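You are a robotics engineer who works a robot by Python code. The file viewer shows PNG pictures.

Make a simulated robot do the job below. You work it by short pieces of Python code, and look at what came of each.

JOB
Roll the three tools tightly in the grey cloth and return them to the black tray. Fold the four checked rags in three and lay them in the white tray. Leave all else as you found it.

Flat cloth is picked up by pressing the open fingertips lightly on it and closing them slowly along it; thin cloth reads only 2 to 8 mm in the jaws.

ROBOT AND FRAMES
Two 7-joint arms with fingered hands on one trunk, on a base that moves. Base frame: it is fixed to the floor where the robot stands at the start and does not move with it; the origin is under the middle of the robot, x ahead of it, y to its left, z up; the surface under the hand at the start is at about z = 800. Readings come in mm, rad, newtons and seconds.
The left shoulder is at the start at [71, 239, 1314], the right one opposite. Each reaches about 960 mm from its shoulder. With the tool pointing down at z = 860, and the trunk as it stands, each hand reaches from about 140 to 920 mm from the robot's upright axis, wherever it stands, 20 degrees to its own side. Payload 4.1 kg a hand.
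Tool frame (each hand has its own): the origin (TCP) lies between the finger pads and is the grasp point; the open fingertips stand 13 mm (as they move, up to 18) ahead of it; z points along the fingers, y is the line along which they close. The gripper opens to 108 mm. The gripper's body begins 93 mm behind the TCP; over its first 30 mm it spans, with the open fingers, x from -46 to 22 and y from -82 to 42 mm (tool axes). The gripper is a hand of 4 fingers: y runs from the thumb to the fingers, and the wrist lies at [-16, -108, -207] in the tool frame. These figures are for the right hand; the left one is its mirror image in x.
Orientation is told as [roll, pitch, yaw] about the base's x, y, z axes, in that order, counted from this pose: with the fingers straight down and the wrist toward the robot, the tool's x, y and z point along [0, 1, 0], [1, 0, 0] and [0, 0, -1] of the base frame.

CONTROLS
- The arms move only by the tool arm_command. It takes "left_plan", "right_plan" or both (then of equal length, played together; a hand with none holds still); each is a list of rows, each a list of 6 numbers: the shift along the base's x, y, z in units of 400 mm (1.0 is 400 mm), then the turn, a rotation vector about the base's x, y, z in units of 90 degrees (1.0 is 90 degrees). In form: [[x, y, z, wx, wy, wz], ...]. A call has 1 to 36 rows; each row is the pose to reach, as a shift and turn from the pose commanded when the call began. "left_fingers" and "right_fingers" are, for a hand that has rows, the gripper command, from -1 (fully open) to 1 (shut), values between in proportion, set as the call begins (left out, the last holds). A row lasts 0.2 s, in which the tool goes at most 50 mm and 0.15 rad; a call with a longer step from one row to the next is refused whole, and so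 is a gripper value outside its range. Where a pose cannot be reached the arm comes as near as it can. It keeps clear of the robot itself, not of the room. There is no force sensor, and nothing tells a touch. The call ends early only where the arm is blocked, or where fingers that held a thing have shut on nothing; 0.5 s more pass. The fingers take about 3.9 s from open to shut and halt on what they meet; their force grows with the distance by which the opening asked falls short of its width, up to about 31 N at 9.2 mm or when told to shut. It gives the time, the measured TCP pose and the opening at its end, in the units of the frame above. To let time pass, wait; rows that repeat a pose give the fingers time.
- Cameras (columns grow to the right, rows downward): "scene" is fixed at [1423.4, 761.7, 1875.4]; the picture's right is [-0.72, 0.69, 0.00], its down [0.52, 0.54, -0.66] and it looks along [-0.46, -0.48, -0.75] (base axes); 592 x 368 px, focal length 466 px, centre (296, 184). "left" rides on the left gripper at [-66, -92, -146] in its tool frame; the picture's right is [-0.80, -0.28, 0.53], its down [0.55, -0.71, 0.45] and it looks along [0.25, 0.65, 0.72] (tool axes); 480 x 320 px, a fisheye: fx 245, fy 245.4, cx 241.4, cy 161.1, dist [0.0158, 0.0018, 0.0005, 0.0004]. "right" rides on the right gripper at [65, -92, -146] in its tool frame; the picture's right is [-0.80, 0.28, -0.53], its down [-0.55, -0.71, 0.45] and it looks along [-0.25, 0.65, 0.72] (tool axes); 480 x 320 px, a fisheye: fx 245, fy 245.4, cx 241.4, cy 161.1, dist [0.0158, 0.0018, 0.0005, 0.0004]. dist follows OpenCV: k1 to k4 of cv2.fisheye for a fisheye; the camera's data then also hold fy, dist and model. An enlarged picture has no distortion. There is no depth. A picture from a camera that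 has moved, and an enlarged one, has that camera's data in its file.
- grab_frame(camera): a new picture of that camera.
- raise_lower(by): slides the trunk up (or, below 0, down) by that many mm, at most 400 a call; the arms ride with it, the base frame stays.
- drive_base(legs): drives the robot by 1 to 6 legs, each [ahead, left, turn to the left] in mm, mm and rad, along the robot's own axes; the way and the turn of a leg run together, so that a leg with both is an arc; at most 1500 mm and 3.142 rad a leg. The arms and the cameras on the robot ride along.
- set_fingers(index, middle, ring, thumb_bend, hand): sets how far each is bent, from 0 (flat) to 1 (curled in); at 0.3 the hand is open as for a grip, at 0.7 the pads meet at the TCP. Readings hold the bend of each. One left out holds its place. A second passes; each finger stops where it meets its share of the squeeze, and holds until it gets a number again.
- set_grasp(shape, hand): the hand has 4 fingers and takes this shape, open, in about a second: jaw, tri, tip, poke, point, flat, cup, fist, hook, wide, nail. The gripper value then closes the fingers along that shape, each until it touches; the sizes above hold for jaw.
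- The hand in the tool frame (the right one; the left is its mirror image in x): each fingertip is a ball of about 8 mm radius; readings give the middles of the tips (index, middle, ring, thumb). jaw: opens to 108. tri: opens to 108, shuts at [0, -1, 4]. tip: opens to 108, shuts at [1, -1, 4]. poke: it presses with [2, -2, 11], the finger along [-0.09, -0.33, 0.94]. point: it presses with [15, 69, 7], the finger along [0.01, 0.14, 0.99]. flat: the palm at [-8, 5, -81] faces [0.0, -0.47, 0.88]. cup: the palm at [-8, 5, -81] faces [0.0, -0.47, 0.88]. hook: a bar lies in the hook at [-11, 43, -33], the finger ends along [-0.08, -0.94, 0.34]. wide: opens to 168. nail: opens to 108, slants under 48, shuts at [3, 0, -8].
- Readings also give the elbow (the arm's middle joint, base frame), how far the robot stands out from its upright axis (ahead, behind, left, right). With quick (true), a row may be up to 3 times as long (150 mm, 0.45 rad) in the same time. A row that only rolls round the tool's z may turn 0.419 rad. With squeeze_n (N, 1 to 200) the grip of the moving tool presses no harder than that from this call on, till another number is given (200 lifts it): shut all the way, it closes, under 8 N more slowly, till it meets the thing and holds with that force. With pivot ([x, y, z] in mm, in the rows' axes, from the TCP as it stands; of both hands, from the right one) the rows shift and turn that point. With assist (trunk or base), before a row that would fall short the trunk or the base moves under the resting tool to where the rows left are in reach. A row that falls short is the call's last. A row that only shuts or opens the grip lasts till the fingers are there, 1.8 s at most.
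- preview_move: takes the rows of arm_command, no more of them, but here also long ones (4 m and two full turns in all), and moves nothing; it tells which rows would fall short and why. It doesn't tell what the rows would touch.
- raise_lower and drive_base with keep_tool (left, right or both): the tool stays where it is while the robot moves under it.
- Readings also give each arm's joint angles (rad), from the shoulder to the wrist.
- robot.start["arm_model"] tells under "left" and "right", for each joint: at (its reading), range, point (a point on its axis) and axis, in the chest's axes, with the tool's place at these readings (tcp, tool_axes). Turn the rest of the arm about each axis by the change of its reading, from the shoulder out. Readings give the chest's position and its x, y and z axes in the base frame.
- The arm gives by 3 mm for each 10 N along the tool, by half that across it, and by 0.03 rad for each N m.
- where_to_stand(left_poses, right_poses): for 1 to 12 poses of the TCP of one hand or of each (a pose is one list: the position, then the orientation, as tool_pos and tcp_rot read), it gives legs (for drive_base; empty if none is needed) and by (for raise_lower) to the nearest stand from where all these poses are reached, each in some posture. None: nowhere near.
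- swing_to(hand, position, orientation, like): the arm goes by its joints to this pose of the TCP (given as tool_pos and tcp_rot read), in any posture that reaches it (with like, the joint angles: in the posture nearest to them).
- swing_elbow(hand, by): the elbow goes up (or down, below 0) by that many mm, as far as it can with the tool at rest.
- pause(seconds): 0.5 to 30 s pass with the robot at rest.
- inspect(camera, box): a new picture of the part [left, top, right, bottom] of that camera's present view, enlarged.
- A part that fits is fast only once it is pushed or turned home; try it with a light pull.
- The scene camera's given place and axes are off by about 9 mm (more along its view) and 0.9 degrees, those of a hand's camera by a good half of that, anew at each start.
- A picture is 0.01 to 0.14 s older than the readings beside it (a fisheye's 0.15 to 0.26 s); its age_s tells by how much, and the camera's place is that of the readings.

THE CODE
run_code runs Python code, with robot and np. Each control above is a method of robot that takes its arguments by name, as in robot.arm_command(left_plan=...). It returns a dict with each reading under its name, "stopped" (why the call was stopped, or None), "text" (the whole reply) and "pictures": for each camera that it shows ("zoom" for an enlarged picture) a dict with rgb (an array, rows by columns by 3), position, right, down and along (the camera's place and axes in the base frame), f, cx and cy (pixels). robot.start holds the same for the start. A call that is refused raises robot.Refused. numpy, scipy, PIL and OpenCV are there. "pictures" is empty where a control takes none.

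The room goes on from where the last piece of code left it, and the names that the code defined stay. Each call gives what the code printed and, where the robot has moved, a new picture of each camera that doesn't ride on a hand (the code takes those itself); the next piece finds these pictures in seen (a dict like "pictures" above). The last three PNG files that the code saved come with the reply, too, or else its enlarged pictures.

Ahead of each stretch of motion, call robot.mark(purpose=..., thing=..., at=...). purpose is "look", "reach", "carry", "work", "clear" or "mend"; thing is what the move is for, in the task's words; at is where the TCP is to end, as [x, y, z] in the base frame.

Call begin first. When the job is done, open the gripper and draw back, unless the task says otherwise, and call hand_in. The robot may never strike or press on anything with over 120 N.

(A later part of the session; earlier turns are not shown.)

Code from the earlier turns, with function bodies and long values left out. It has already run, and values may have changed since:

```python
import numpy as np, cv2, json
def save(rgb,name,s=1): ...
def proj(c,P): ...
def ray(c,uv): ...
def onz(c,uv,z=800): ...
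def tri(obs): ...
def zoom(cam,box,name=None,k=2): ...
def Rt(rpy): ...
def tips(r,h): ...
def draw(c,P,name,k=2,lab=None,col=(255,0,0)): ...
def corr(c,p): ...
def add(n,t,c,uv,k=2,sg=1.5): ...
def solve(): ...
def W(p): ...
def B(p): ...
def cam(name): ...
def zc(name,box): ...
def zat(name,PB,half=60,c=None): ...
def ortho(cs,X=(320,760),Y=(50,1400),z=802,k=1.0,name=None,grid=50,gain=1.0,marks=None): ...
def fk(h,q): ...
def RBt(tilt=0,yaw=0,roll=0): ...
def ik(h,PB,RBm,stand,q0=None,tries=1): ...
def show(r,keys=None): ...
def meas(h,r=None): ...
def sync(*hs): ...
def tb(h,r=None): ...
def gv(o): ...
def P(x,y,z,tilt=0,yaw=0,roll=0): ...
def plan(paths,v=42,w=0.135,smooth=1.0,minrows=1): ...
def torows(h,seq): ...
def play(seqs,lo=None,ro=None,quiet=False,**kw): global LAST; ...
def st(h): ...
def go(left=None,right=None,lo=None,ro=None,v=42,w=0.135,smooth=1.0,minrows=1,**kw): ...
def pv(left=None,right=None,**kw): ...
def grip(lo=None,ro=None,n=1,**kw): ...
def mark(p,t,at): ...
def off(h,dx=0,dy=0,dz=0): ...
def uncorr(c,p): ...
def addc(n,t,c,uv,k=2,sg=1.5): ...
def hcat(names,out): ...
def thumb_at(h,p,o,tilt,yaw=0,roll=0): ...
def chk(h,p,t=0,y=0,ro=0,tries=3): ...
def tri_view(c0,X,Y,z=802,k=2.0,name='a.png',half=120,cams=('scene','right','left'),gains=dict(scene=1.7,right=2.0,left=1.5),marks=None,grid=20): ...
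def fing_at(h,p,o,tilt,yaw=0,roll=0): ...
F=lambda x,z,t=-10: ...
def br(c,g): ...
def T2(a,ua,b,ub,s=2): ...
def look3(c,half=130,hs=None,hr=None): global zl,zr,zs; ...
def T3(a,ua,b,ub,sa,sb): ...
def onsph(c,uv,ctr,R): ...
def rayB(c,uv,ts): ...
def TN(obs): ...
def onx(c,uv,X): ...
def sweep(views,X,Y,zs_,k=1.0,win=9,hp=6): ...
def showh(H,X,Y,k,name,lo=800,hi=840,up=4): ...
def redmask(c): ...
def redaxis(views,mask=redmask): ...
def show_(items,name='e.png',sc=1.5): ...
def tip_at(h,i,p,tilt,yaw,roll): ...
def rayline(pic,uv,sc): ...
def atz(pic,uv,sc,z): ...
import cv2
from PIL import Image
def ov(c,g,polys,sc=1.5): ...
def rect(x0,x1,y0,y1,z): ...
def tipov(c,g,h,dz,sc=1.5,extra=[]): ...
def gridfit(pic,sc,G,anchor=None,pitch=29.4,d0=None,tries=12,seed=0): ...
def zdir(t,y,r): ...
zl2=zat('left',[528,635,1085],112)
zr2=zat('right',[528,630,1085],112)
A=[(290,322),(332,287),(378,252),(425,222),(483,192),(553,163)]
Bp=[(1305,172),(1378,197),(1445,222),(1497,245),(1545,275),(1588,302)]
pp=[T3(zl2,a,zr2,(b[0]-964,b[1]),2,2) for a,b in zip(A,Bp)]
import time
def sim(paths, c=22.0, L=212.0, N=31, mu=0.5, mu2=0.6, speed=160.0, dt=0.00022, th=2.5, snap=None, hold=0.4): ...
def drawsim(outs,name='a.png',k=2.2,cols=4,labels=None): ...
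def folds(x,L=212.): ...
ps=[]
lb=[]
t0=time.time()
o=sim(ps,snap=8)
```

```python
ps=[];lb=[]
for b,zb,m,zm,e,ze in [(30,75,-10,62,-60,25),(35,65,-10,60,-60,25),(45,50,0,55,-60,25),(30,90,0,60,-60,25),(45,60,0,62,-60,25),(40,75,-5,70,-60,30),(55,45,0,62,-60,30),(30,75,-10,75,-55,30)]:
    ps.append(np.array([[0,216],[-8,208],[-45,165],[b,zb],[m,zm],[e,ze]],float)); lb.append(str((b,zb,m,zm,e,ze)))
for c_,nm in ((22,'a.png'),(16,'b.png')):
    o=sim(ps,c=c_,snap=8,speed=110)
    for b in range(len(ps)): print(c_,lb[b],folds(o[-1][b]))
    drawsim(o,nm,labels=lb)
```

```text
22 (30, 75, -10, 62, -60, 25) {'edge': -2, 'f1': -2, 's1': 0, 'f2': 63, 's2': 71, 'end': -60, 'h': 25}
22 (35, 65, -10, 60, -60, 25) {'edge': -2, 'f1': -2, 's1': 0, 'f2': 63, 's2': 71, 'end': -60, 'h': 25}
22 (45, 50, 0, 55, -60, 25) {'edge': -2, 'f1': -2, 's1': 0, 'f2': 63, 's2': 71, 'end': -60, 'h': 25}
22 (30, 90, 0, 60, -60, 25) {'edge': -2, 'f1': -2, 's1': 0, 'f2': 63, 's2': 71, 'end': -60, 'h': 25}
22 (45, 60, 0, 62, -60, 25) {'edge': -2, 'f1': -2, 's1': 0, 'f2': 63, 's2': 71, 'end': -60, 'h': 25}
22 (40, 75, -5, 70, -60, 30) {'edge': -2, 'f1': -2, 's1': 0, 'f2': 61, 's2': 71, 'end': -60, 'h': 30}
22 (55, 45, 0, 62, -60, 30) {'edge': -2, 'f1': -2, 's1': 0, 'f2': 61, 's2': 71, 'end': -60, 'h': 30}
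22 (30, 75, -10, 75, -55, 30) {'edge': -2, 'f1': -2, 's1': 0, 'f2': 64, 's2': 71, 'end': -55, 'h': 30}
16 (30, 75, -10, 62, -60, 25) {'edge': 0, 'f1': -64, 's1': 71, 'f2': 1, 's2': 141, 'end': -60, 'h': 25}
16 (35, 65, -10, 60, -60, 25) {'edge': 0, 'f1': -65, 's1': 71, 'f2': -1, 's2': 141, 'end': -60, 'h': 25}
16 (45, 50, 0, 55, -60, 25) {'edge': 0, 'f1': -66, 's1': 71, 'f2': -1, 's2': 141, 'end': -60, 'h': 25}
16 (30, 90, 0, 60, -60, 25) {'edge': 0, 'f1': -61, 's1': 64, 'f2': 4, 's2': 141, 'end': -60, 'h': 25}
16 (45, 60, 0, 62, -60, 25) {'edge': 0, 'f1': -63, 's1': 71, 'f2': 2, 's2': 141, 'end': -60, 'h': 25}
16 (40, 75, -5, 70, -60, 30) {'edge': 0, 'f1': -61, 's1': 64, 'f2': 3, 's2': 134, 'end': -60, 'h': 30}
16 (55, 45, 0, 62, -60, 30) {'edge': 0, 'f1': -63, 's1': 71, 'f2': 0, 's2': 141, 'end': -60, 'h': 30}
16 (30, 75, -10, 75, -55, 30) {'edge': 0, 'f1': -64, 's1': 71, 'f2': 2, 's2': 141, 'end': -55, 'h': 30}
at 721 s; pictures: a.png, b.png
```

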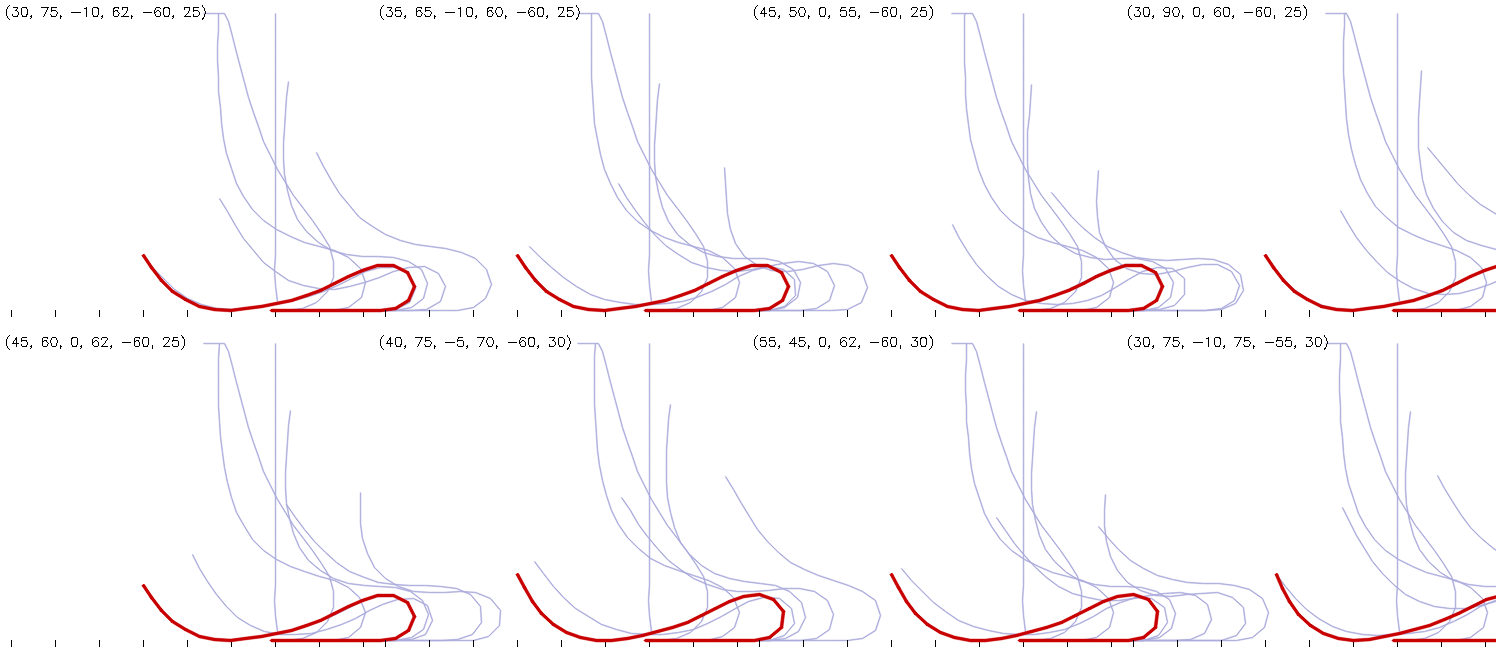

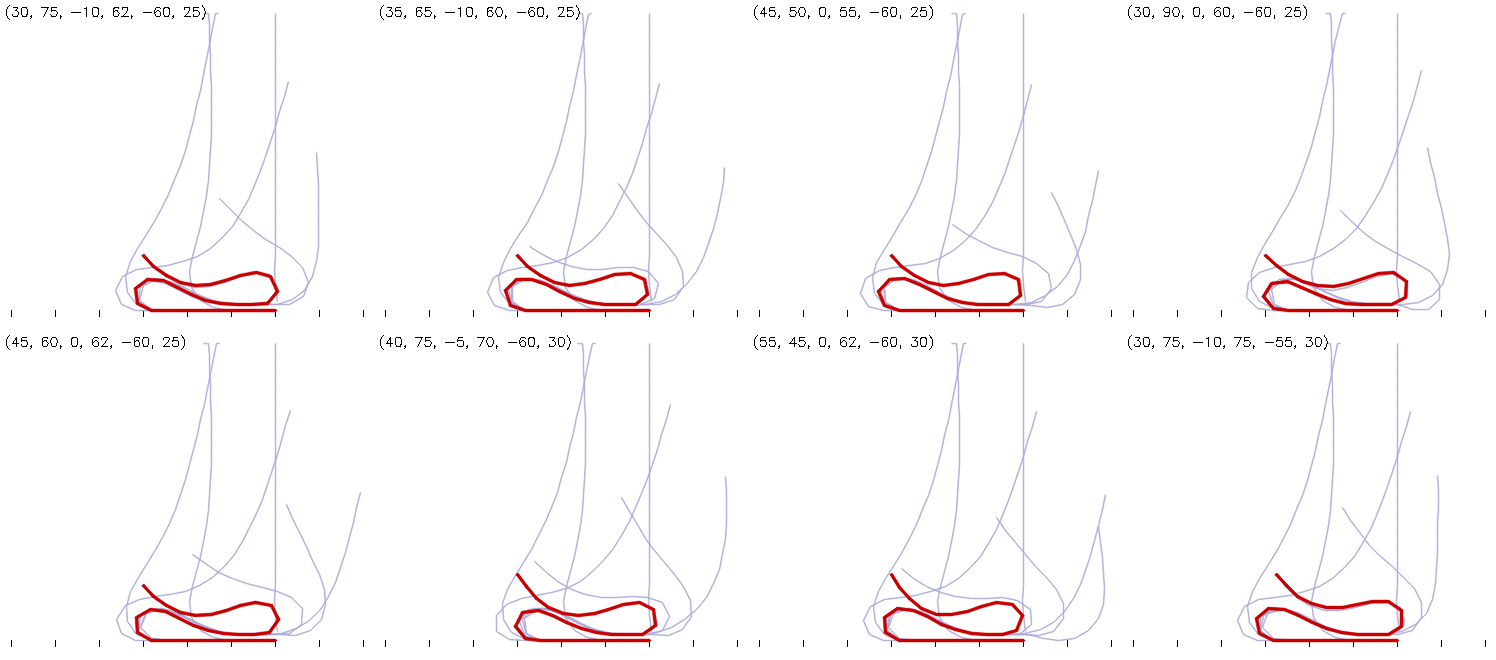

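```python
yc=286; hw=112
L=[P(570,580,1122,0,0,-5),P(608,yc+hw,1100,0,0,-5)]
R=[P(570,364,1118,0,0,-3),P(608,yc-hw,1092,0,0,-8)]
pv(left=L+[P(555,yc+hw,970,0,0,-5),P(645,yc+hw,875,5,0,-5),P(548,yc+hw,835,-18,0,-5)],right=R+[P(555,yc-hw,965,0,0,-8),P(645,yc-hw,872,5,0,-8),P(548,yc-hw,835,-18,0,-8)])
for p,t in [((608,398,1100),0),((555,398,970),0),((645,398,875),5),((548,398,835),-18)]: chk('left',p,t,0,-5); chk('left',p,t,-20,-5)
```

```text
every row is in reach
left fingertips at the last pose, as now bent (base frame): [[662.0, -115.0, 831.0], [676.0, -99.0, 830.0], [688.0, -87.0, 832.0], [662.0, -101.0, 834.0]]
right fingertips at the last pose, as now bent (base frame): [[517.0, -259.0, 829.0], [503.0, -271.0, 832.0], [492.0, -285.0, 838.0], [505.0, -258.0, 834.0]]
   left (608, 398, 1100) 0 0 -5 [ 1.06  0.13 -1.12  1.63  0.42 -1.56  1.36] err 0.0 margin 0.45 elbow [ 363.  731. 1217.] wrist [ 500.  432. 1305.]
   left (608, 398, 1100) 0 -20 -5 [ 1.06  0.2  -1.1   1.66  0.57 -1.35  1.03] err 0.0 margin 0.60 elbow [ 364.  760. 1223.] wrist [ 518.  467. 1305.]
   left (555, 398, 970) 0 0 -5 [ 0.82  0.1  -1.26  1.59  0.18 -1.43  1.41] err 0.0 margin 0.51 elbow [ 302.  736. 1136.] wrist [ 447.  432. 1175.]
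   left (555, 398, 970) 0 -20 -5 [ 0.82  0.18 -1.24  1.63  0.32 -1.22  1.07] err 0.0 margin 0.58 elbow [ 305.  765. 1143.] wrist [ 465.  467. 1175.]
   left (645, 398, 875) 5 0 -5 [ 0.83 -0.04 -1.3   1.01  0.08 -0.97  1.42] err 0.1 margin 0.37 elbow [ 301.  682. 1136.] wrist [ 519.  432. 1070.]
   left (645, 398, 875) 5 -20 -5 [ 0.82  0.03 -1.24  1.07  0.25 -0.76  0.99] err 0.1 margin 0.43 elbow [ 302.  707. 1135.] wrist [ 539.  473. 1070.]
   left (548, 398, 835) -18 0 -5 [ 0.79 -0.03 -1.26  1.13  0.46 -1.19  1.24] err 0.0 margin 0.37 elbow [ 292.  687. 1126.] wrist [ 508.  432. 1063.]
   left (548, 398, 835) -18 -20 -5 [ 0.83 -0.01 -1.28  1.13  0.6  -1.09  0.87] err 0.1 margin 0.40 elbow [ 302.  694. 1136.] wrist [ 522.  444. 1063.]
at 721 s; pictures: scene
```

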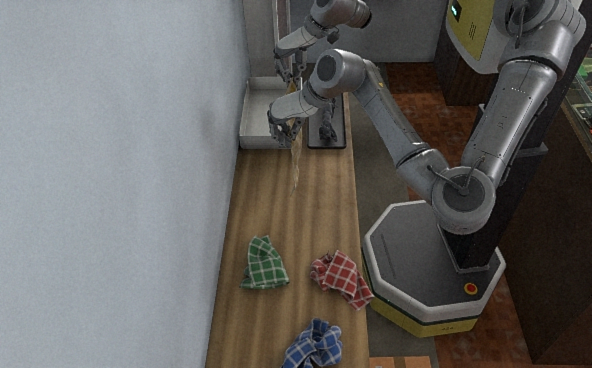

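```python
yc=285; hw=112
L=[P(570,580,1122,0,0,-3),P(608,yc+hw,1100,0,0,0)]
R=[P(570,364,1118,0,0,-3),P(608,yc-hw,1093,0,0,-7)]
mark('carry','yellow rag',[608,yc+hw,1100])
go(left=L,right=R,v=28)
robot.pause(seconds=2)
zl2=zat('left',[605,290,1000],125); zr2=zat('right',[605,280,1000],125); zs=zat('scene',[605,340,950],170)
show_([(zl2,1.5),(zr2,1.8)],'e.png',2); show_([(zs,1.4)],'a.png',2)
```

```text
t724.6 left [ 608.8  395.  1099.5] err [ 0.8 -2.  -0.5] tilt -0.2 yaw 0.2 roll 0.2 open 0.0 tips [[610.3, 383.6, 1095.7], [609.4, 405.6, 1095.5], [610.0, 422.3, 1099.5], [601.8, 393.7, 1095.4]]
t724.6 right [ 608.5  171.3 1094. ] err [ 0.5 -1.7  1. ] tilt 0.2 yaw 0.4 roll -6.4 open 0.0 tips [[612.2, 180.1, 1088.3], [608.2, 161.3, 1090.4], [608.9, 143.8, 1096.2], [600.5, 171.8, 1089.6]]
at 727 s; pictures: scene, e.png, a.png
```

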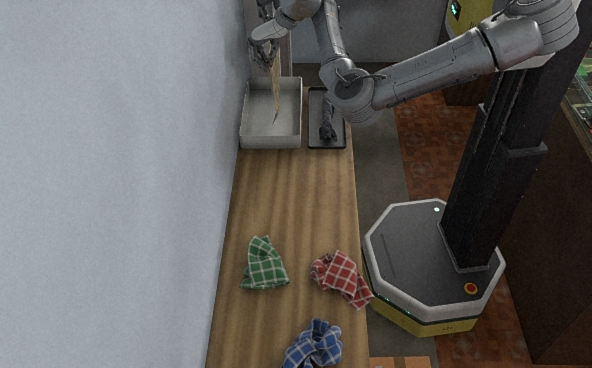

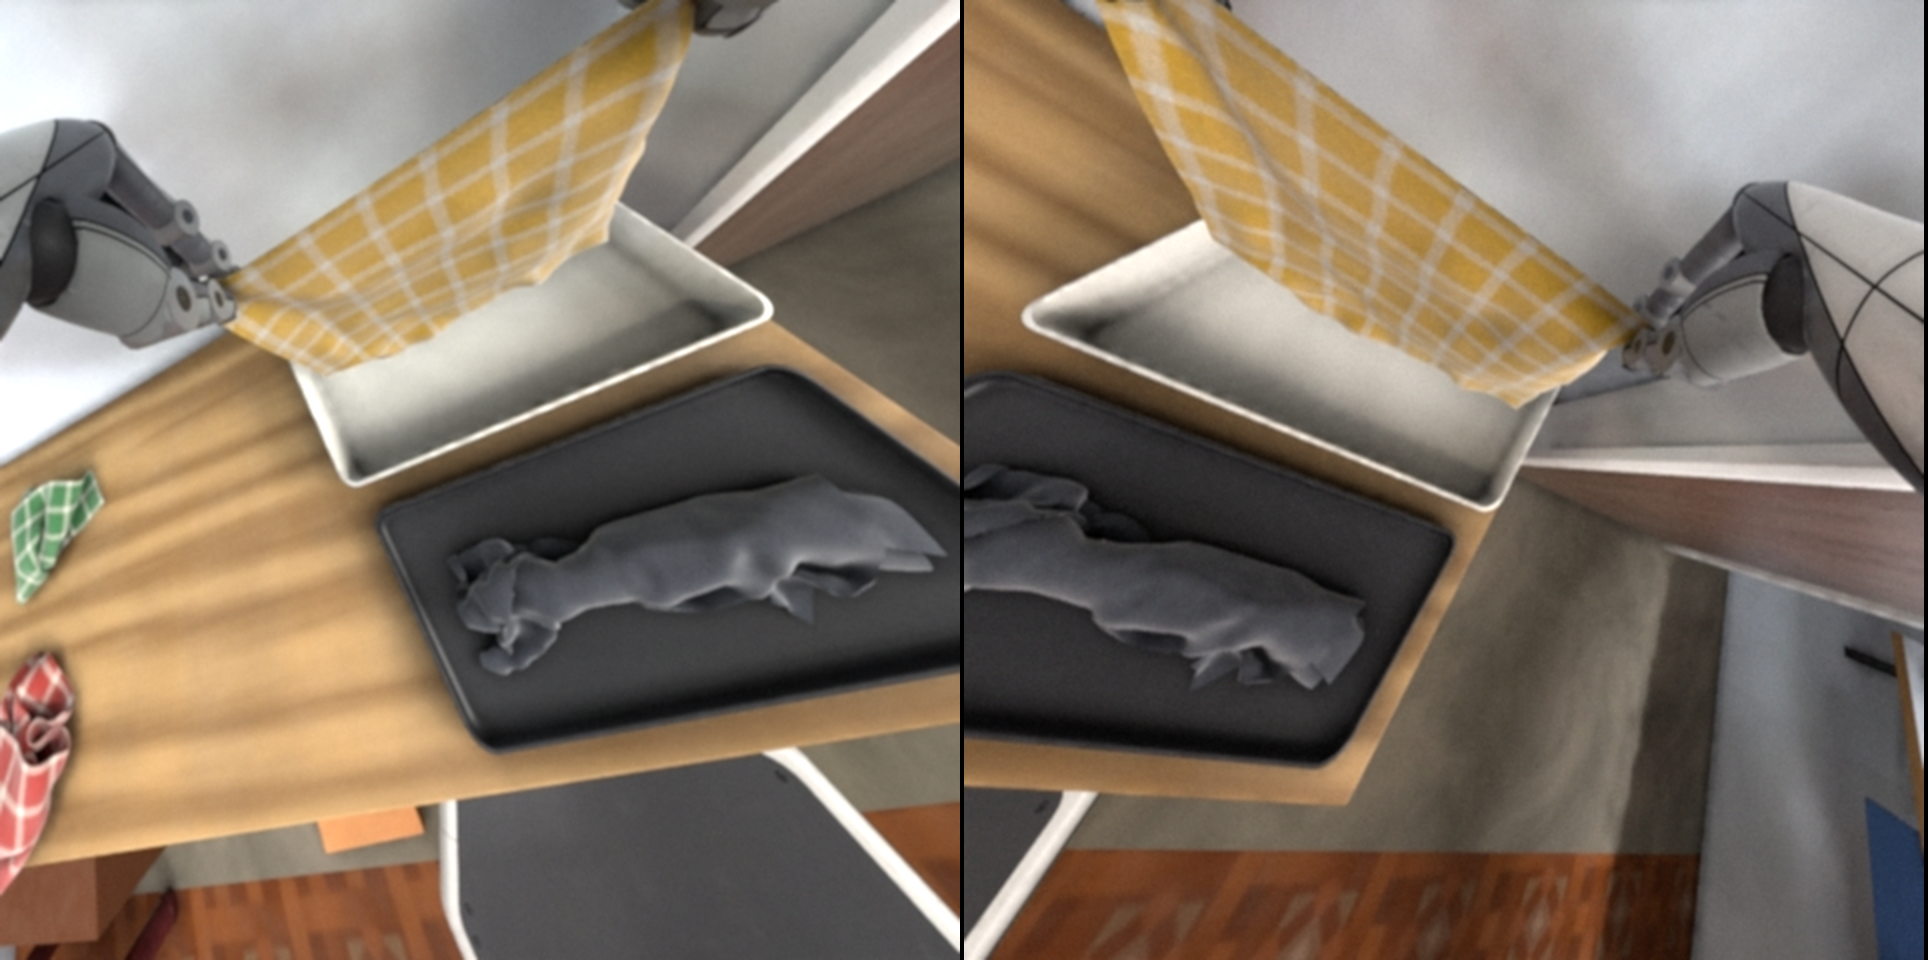

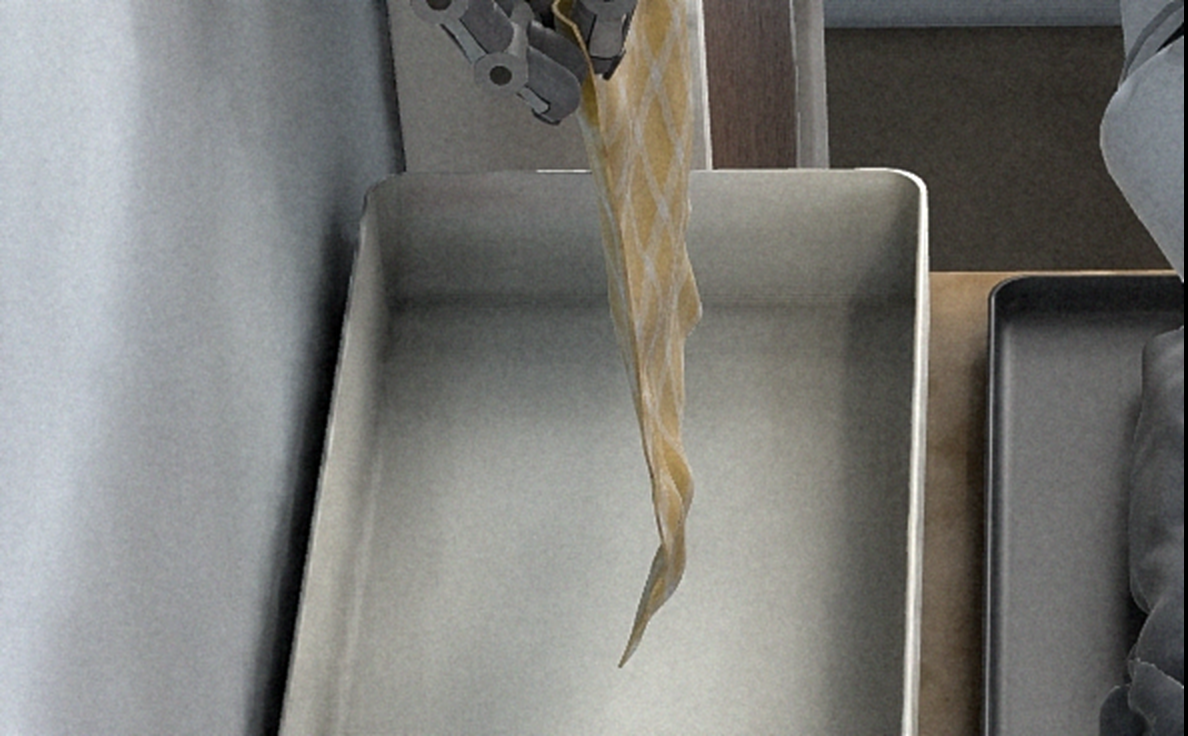

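```python
print('BL',TN([(zl2,(320,375),2),(zr2,(1212-964,235),2),(zs,(620,667),2)]))
print('BR',T3(zl2,(608,240),zr2,(1517-964,408),2,2))
print('bump',T3(zl2,(540,285),zr2,(1462-964,386),2,2))
print('rimL',T3(zl2,(353,484),zr2,(1027-964,318),2,2)); print('rimR',T3(zl2,(769,312),zr2,(1492-964,508),2,2))
for uv in [(300,372),(325,430),(700,258),(620,205)]: print(atz(zl2,uv,2,863).round())
for uv in [(1110-964,270),(1540-964,425),(1250-964,410)]: print(atz(zr2,uv,2,863).round())
for uv in [(390,302),(915,305),(650,300)]: print(atz(zs,uv,2,804).round())
```

```text
BL (array([600.7, 416.4, 884. ]), array([2.9, 4.2, 4.7]))
BR (array([596.4, 158.2, 871.9]), 0.8)
bump (array([592.1, 213.2, 859.4]), 1.5)
rimL (array([517.5, 433. , 867.4]), 0.1)
rimR (array([519.5, 125.1, 850. ]), 0.4)
[615. 437. 863.]
[560. 438. 863.]
[561. 127. 863.]
[616. 127. 863.]
[555. 439. 863.]
[595. 125. 863.]
[518. 320. 863.]
[714. 125. 804.]
[521. 129. 804.]
[618. 123. 804.]
at 727 s; pictures: none, as the robot has not moved
```

```python
def both(pts,yc=285,hw=112,dzr=-3,rl=0,rr=-7):
    L=[P(x,yc+hw,809+h,t,0,rl) for x,h,t in pts]; R=[P(x,yc-hw,809+h+dzr,t,0,rr) for x,h,t in pts]
    return dict(left=L,right=R)
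mark('work','yellow rag',[560,397,969])
go(**both([(624,250,0),(626,224,0)]),v=20)
go(**both([(612,211,0),(592,200,0),(556,162,0)]),v=12)
zl2=zat('left',[585,330,830],110); zr2=zat('right',[585,240,830],110); zs=zat('scene',[600,330,850],130)
show_([(zl2,1.4),(zr2,1.7)],'e.png',1.7); show_([(zs,1.4)],'a.png',2)
```

```text
t729.0 left [ 626.1  394.6 1032.5] err [ 0.1 -2.4 -0.5] tilt -0.1 yaw 0.2 roll 0.1 open 0.0 tips [[627.6, 383.2, 1028.8], [626.6, 405.2, 1028.5], [627.3, 421.9, 1032.5], [619.1, 393.2, 1028.4]]
t729.0 right [ 626.1  171.2 1030.5] err [ 0.1 -1.8  0.5] tilt 0.3 yaw 0.3 roll -6.4 open 0.0 tips [[629.8, 180.0, 1024.8], [625.8, 161.2, 1026.9], [626.5, 143.8, 1032.7], [618.2, 171.8, 1026.1]]
t731.5 left [556.1 394.7 970.9] err [ 0.1 -2.3 -0.1] tilt -0.1 yaw 0.2 roll 0.1 open 0.0 tips [[557.6, 383.3, 967.2], [556.6, 405.3, 966.9], [557.3, 422.0, 970.9], [549.1, 393.4, 966.8]]
t731.5 right [556.6 171.3 968.8] err [ 0.6 -1.7  0.8] tilt 0.3 yaw 0.3 roll -6.4 open 0.0 tips [[560.3, 180.1, 963.1], [556.3, 161.3, 965.2], [557.0, 143.8, 971.0], [548.1, 172.3, 963.9]]
at 732 s; pictures: scene, e.png, a.png
```

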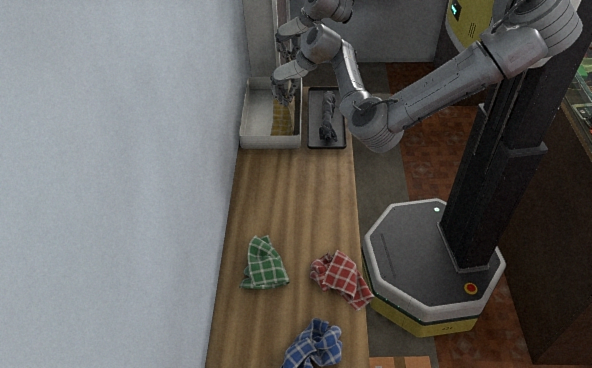

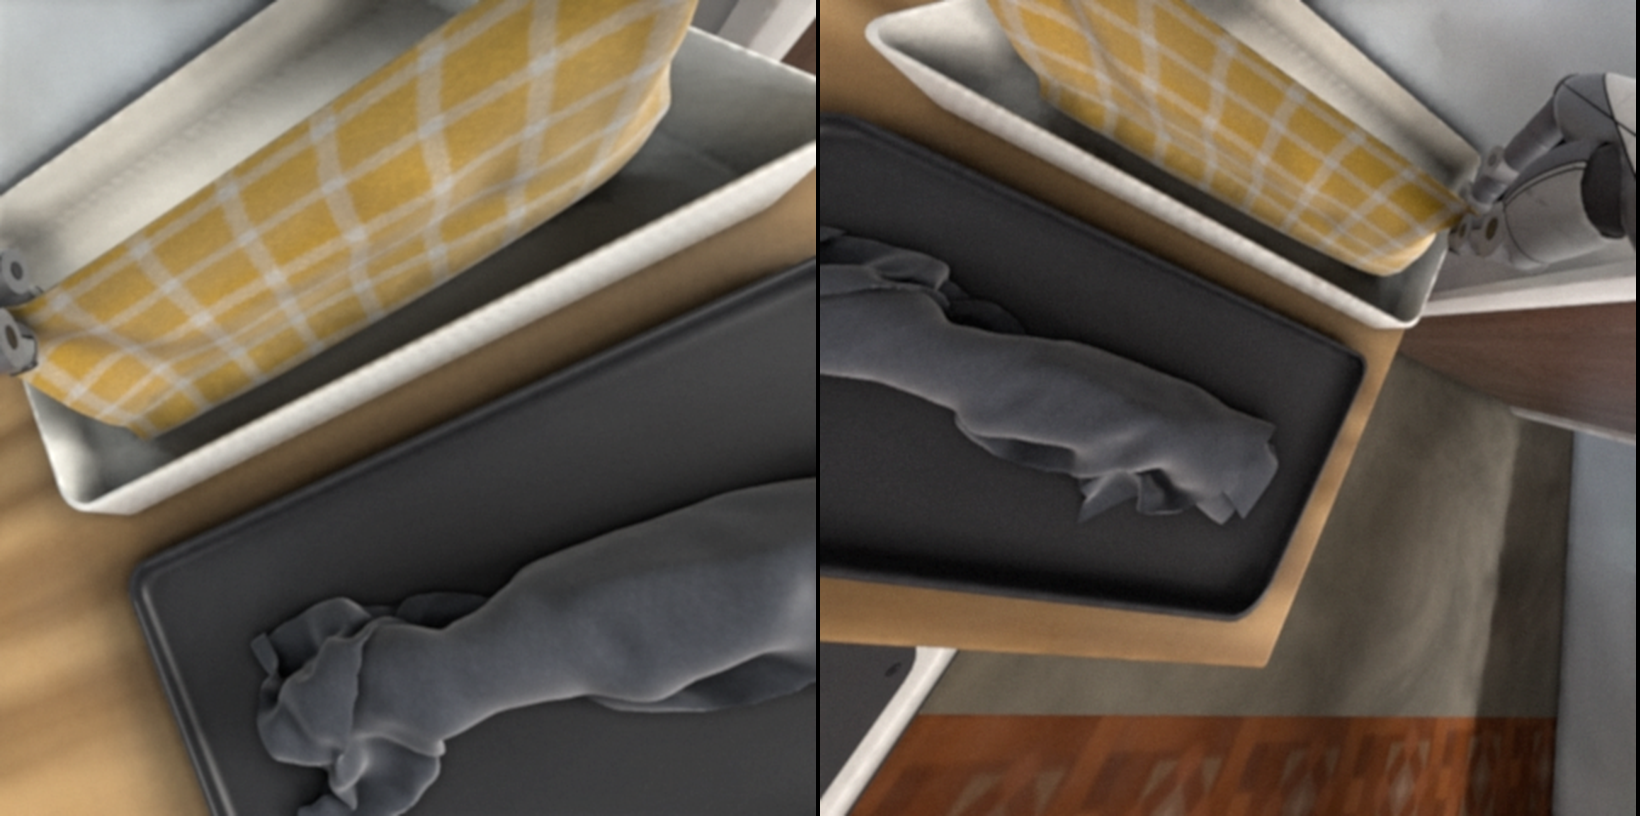

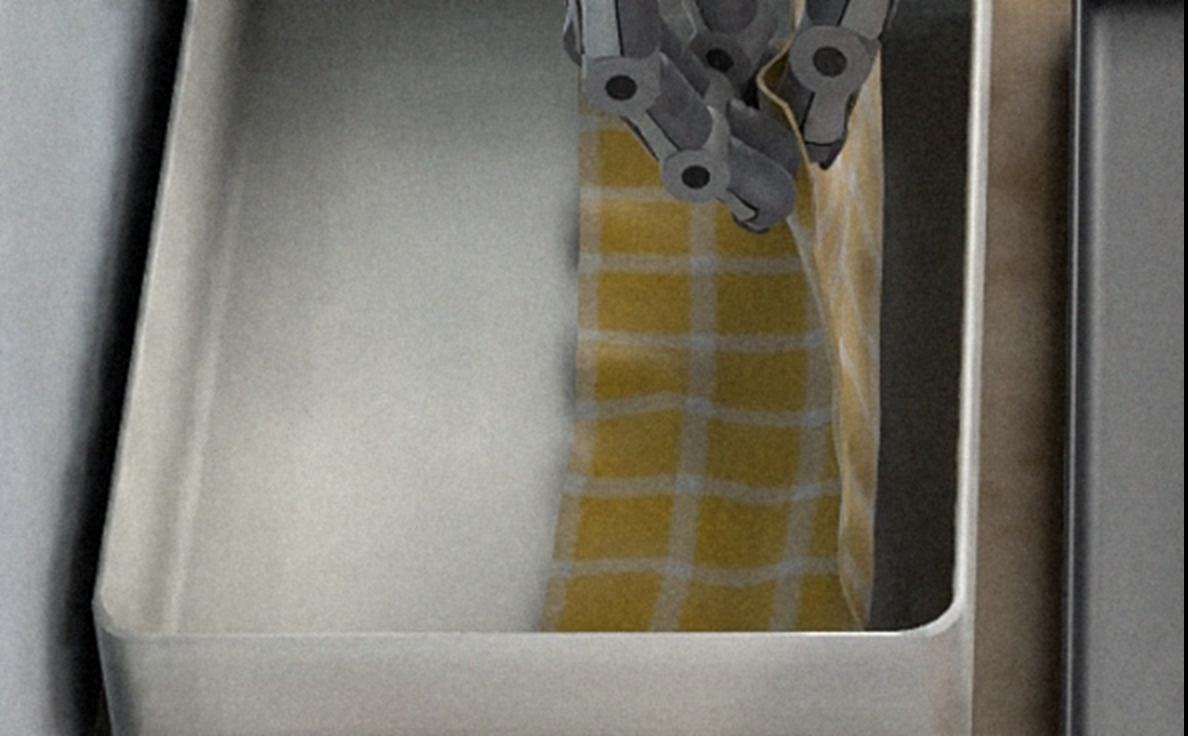

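```python
for uv in [(581,110),(580,200),(575,400),(545,620),(703,265),(815,343)]: print(uv,atz(zs,uv,2,806).round())
for z in (815,830,850): print(z,atz(zs,(878,450),2,z).round(),atz(zl2,(150,438),1.7,z).round(),atz(zl2,(440,283),1.7,z).round(),atz(zr2,(1385-820,275),1.7,z).round())
print(T3(zl2,(150,438),zs,(866,630),1.7,2))
```

```text
(581, 110) [621. 183. 806.]
(580, 200) [620. 220. 806.]
(575, 400) [616. 297. 806.]
(545, 620) [617. 376. 806.]
(703, 265) [586. 246. 806.]
(815, 343) [557. 274. 806.]
815 [539. 327. 815.] [542. 402. 815.] [544. 242. 815.] [556. 151. 815.]
830 [538. 344. 830.] [538. 399. 830.] [540. 247. 830.] [551. 156. 830.]
850 [536. 367. 850.] [533. 394. 850.] [535. 252. 850.] [545. 163. 850.]
(array([539.8, 400.2, 824. ]), 0.0)
at 732 s; pictures: none, as the robot has not moved
```

```python
mark('work','yellow rag',[657,397,879])
go(**both([(590,135,3),(657,70,8)]),v=14)
zl2=zat('left',[590,330,830],110); zr2=zat('right',[590,240,830],110); zs=zat('scene',[600,330,850],130)
show_([(zl2,1.4),(zr2,1.7)],'e.png',1.7); show_([(zs,1.4)],'a.png',2)
```

```text
t735.4 left [657.1 396.9 879.1] err [ 0.1 -0.1  0.1] tilt 8.0 yaw 0.1 roll 0.2 open 0.0 tips [[659.1, 385.5, 875.6], [658.2, 407.5, 875.3], [658.4, 424.2, 879.3], [650.8, 395.6, 874.1]]
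t735.4 right [657.6 173.2 876.7] err [0.6 0.2 0.7] tilt 7.9 yaw 0.2 roll -6.4 open 0.0 tips [[661.1, 182.0, 871.4], [657.7, 163.3, 873.1], [657.6, 145.8, 878.9], [649.5, 173.9, 871.0]]
at 736 s; pictures: scene, e.png, a.png
```

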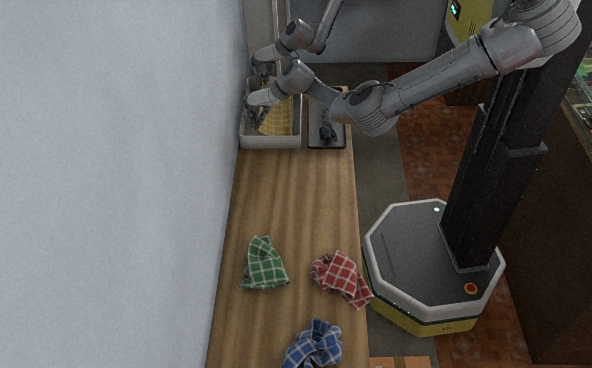

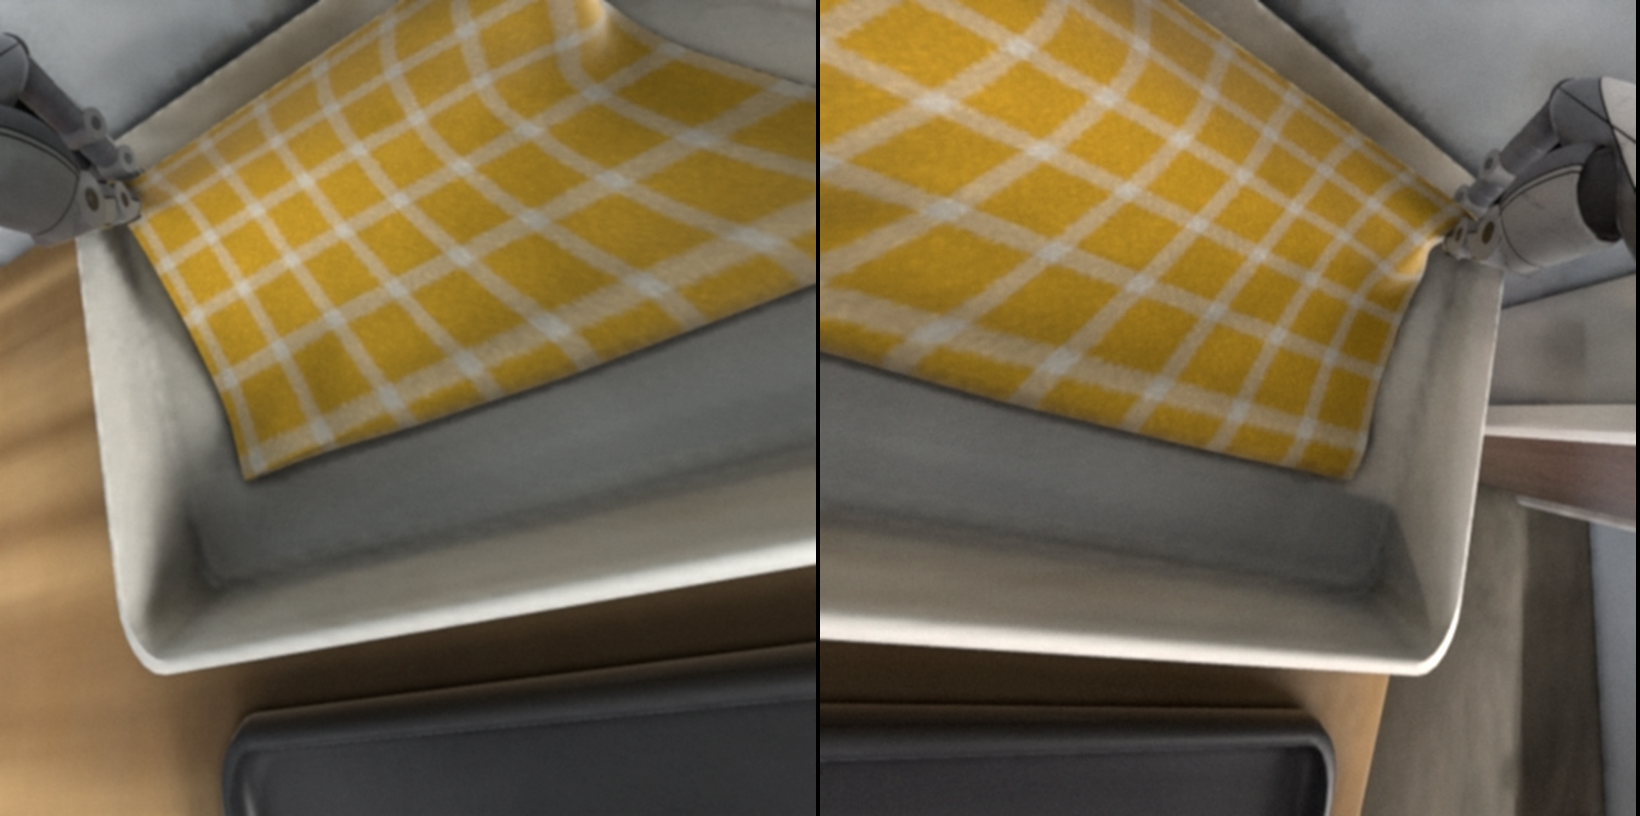

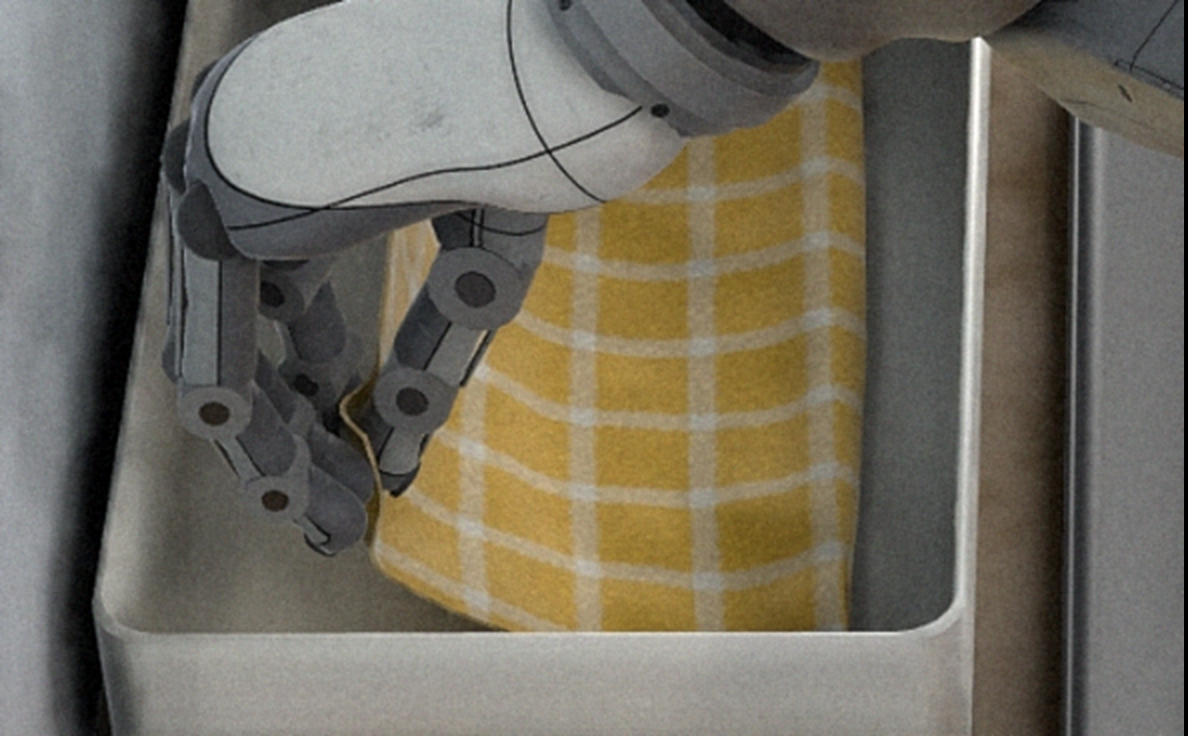

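```python
ptsL=[(575,-0),(530,130),(463,168),(462,255),(535,218),(615,180)]
# one column of crossings seen by both hand cameras
colL=[(385,40),(395,75),(418,122),(463,168),(535,218),(650,283)]
best=[]
candR=[(1143,48),(1108,100),(1045,150),(945,208),(1222,45),(1210,95),(1183,140),(1130,190),(1045,247),(928,330),(1295,100),(1272,130),(1248,170),(1200,225),(1140,283),(1062,362),(1020,48),(935,100),(822,165)]
for a in colL[1:]+[(330,110),(357,150),(400,200),(462,255),(555,328),(268,115),(280,145),(305,180),(345,232),(398,287),(470,362)]:
    rs=[(T3(zl2,a,zr2,(b[0]-820,b[1]),1.7,1.7),b) for b in candR]
    rs=[(r[1],r[0].round().tolist(),b) for r,b in rs if 800<r[0][2]<890]
    rs.sort(); print(a,rs[:2])
for uv in [(820,395),(703,420),(585,415),(470,450),(862,380)]: print(uv,[atz(zs,uv,2,z).round() for z in (810,820,830)])
```

```text
(395, 75) []
(418, 122) [(1.7, [614.0, 273.0, 878.0], (1248, 170)), (9.4, [602.0, 273.0, 878.0], (1200, 225))]
(463, 168) [(0.0, [596.0, 272.0, 865.0], (1200, 225)), (10.1, [584.0, 273.0, 873.0], (1140, 283))]
(535, 218) [(0.4, [576.0, 271.0, 865.0], (1140, 283)), (9.5, [583.0, 272.0, 876.0], (1200, 225))]
(650, 283) [(0.1, [555.0, 269.0, 870.0], (1062, 362)), (9.3, [564.0, 271.0, 879.0], (1140, 283))]
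(330, 110) [(0.9, [651.0, 283.0, 855.0], (1272, 130)), (8.9, [617.0, 293.0, 889.0], (1183, 140))]
(357, 150) [(0.5, [614.0, 294.0, 876.0], (1183, 140)), (1.6, [640.0, 281.0, 829.0], (1248, 170))]
(400, 200) [(0.2, [596.0, 294.0, 865.0], (1130, 190)), (0.2, [615.0, 280.0, 810.0], (1200, 225))]
(462, 255) [(0.1, [585.0, 279.0, 811.0], (1140, 283)), (0.3, [574.0, 293.0, 867.0], (1045, 247))]
(555, 328) [(0.2, [553.0, 292.0, 870.0], (928, 330)), (0.5, [556.0, 277.0, 816.0], (1062, 362))]
(268, 115) [(2.6, [646.0, 311.0, 887.0], (1222, 45)), (5.1, [707.0, 299.0, 811.0], (1295, 100))]
(280, 145) [(0.8, [650.0, 312.0, 852.0], (1210, 95)), (8.8, [617.0, 314.0, 886.0], (1108, 100))]
(305, 180) [(0.0, [638.0, 311.0, 827.0], (1183, 140)), (1.0, [613.0, 316.0, 876.0], (1108, 100))]
(345, 232) [(0.0, [595.0, 315.0, 866.0], (1045, 150)), (0.7, [613.0, 310.0, 812.0], (1130, 190))]
(398, 287) [(0.0, [582.0, 308.0, 819.0], (1045, 247)), (0.3, [573.0, 314.0, 866.0], (945, 208))]
(470, 362) [(0.3, [554.0, 306.0, 823.0], (928, 330)), (9.7, [562.0, 311.0, 876.0], (945, 208))]
(820, 395) [array([555., 298., 810.]), array([554., 310., 820.]), array([553., 321., 830.])]
(703, 420) [array([584., 309., 810.]), array([583., 320., 820.]), array([582., 332., 830.])]
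(585, 415) [array([612., 307., 810.]), array([611., 318., 820.]), array([609., 330., 830.])]
(470, 450) [array([639., 321., 810.]), array([637., 332., 820.]), array([636., 343., 830.])]
(862, 380) [array([545., 295., 810.]), array([544., 306., 820.]), array([543., 318., 830.])]
at 736 s; pictures: none, as the robot has not moved
```

```python
mark('work','yellow rag',[557,397,842])
go(**both([(640,79,6),(615,81,4),(585,66,2),(557,34,0)]),v=12)
zl2=zat('left',[575,330,820],100); zr2=zat('right',[575,240,820],100); zs=zat('scene',[600,300,830],130)
show_([(zl2,1.4),(zr2,1.7)],'e.png',1.7); show_([(zs,1.4)],'a.png',2)
```

```text
t738.5 left [557.  396.9 843. ] err [-0.  -0.1  0. ] tilt 0.2 yaw 0.2 roll -0.0 open 0.0 tips [[558.5, 385.5, 839.3], [557.6, 407.5, 839.0], [558.2, 424.2, 842.9], [550.0, 395.6, 838.9]]
t738.5 right [557.4 173.3 841.1] err [0.4 0.3 1.1] tilt 0.3 yaw 0.3 roll -6.6 open 0.0 tips [[562.1, 181.7, 834.8], [558.6, 162.9, 837.3], [557.7, 145.9, 843.4], [549.4, 174.1, 835.7]]
at 739 s; pictures: scene, e.png, a.png
```

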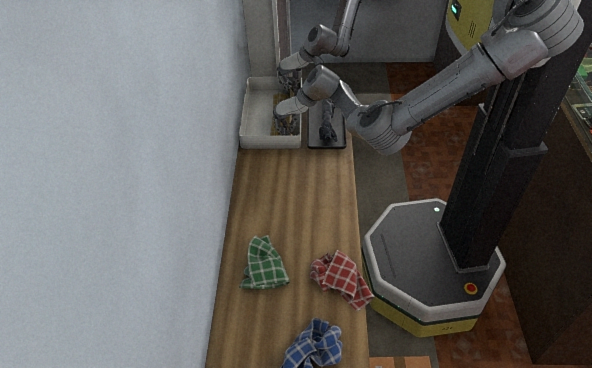

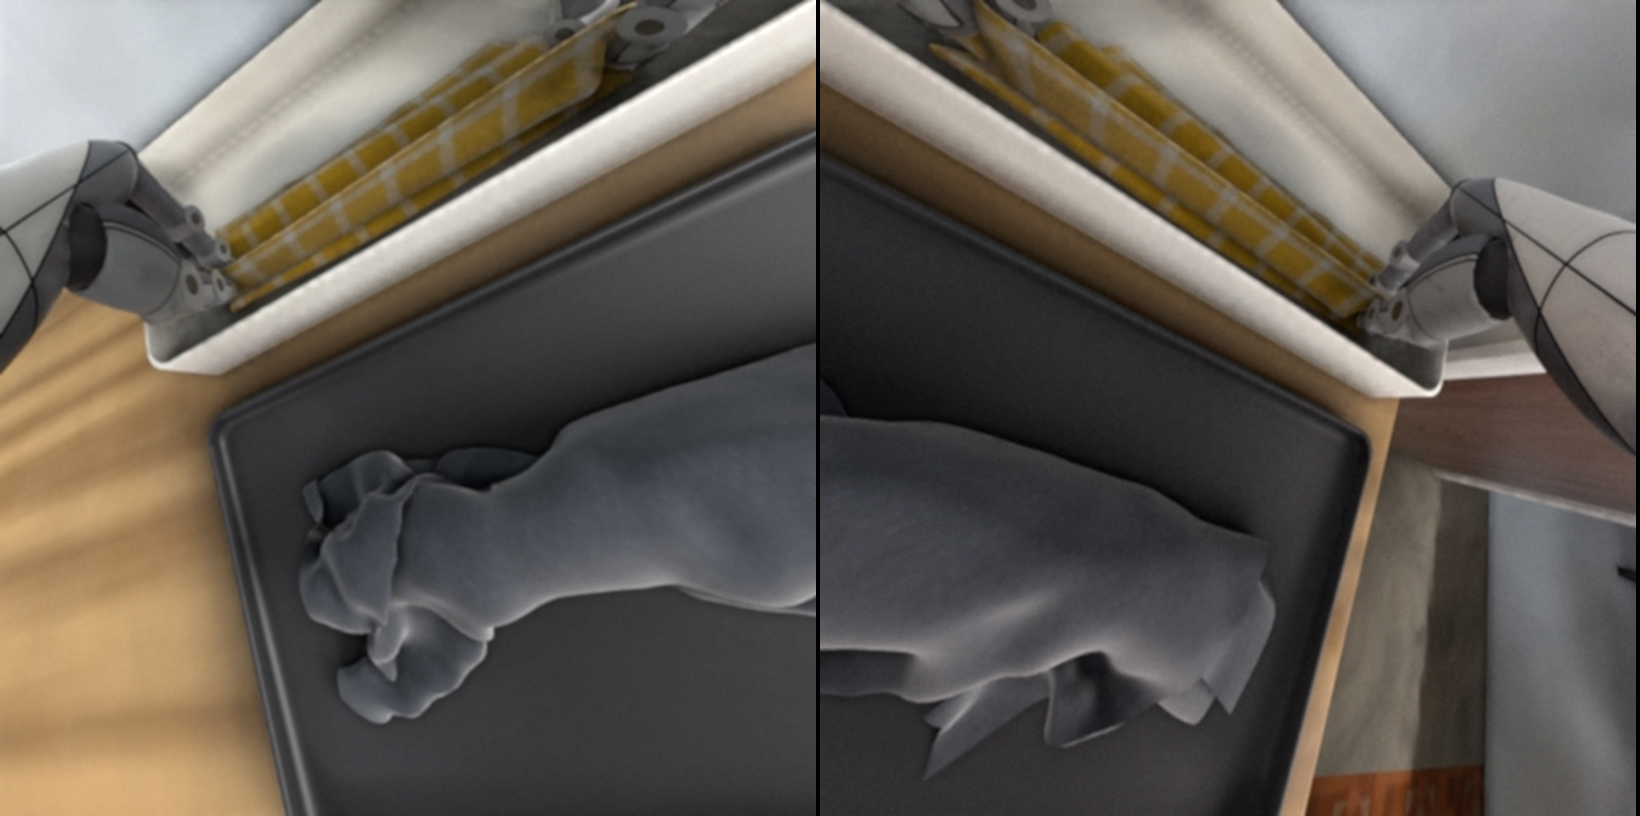

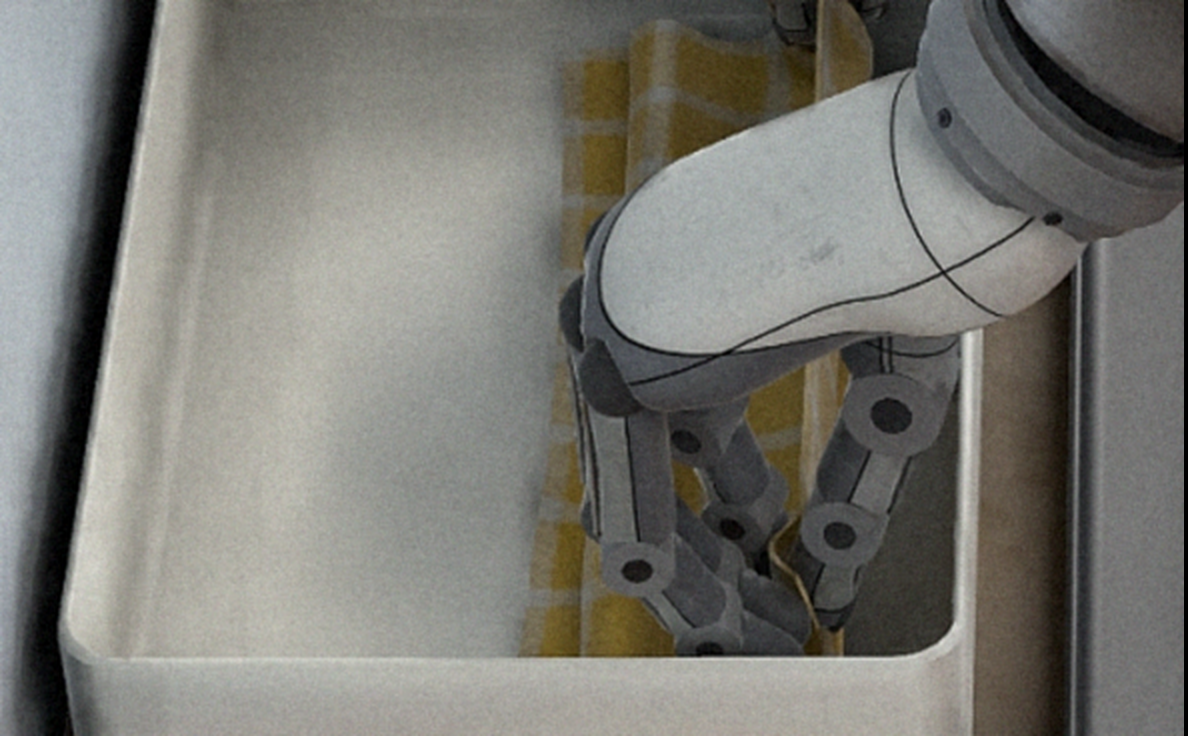

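```python
mark('mend','yellow rag',[577,397,843])
go(**both([(590,62,2),(625,74,5),(658,70,8)]),v=16)
zs0=zat('scene',[600,300,830],130)
go(**both([(636,74,6),(612,70,4),(590,55,2),(577,35,0)]),v=11)
zl2=zat('left',[575,330,820],100); zr2=zat('right',[575,240,820],100); zs=zat('scene',[600,300,830],130)
show_([(zl2,1.6),(zr2,2.0)],'e.png',1.7); show_([(zs,1.8)],'a.png',2)
print(atz(zs0,(862,380),2,815))
show_([(zs0,1.8)],'b.png',2)
```

```text
t741.0 left [658.1 396.5 878.8] err [ 0.1 -0.5 -0.2] tilt 7.8 yaw 0.2 roll 0.2 open 0.0 tips [[660.1, 385.1, 875.3], [659.2, 407.1, 875.0], [659.3, 423.8, 879.0], [651.7, 395.2, 873.8]]
t741.0 right [658.7 173.4 876.9] err [0.7 0.4 0.9] tilt 8.1 yaw 0.3 roll -6.7 open 0.0 tips [[662.6, 181.9, 871.3], [659.1, 163.3, 873.8], [658.8, 146.0, 879.2], [649.9, 174.3, 871.8]]
t743.6 left [577.2 397.  843.8] err [ 0.2  0.  -0.2] tilt 0.3 yaw 0.3 roll -0.0 open 0.0 tips [[578.8, 385.6, 840.1], [577.8, 407.6, 839.8], [578.4, 424.3, 843.7], [570.2, 395.7, 839.7]]
t743.6 right [577.4 173.2 841.9] err [0.4 0.2 0.9] tilt 0.2 yaw 0.3 roll -6.5 open 0.0 tips [[581.1, 181.9, 835.8], [578.2, 162.8, 838.2], [577.7, 145.7, 844.1], [569.6, 174.1, 837.0]]
[543.02 293.33 815.  ]
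at 744 s; pictures: scene, e.png, a.png, b.png
```

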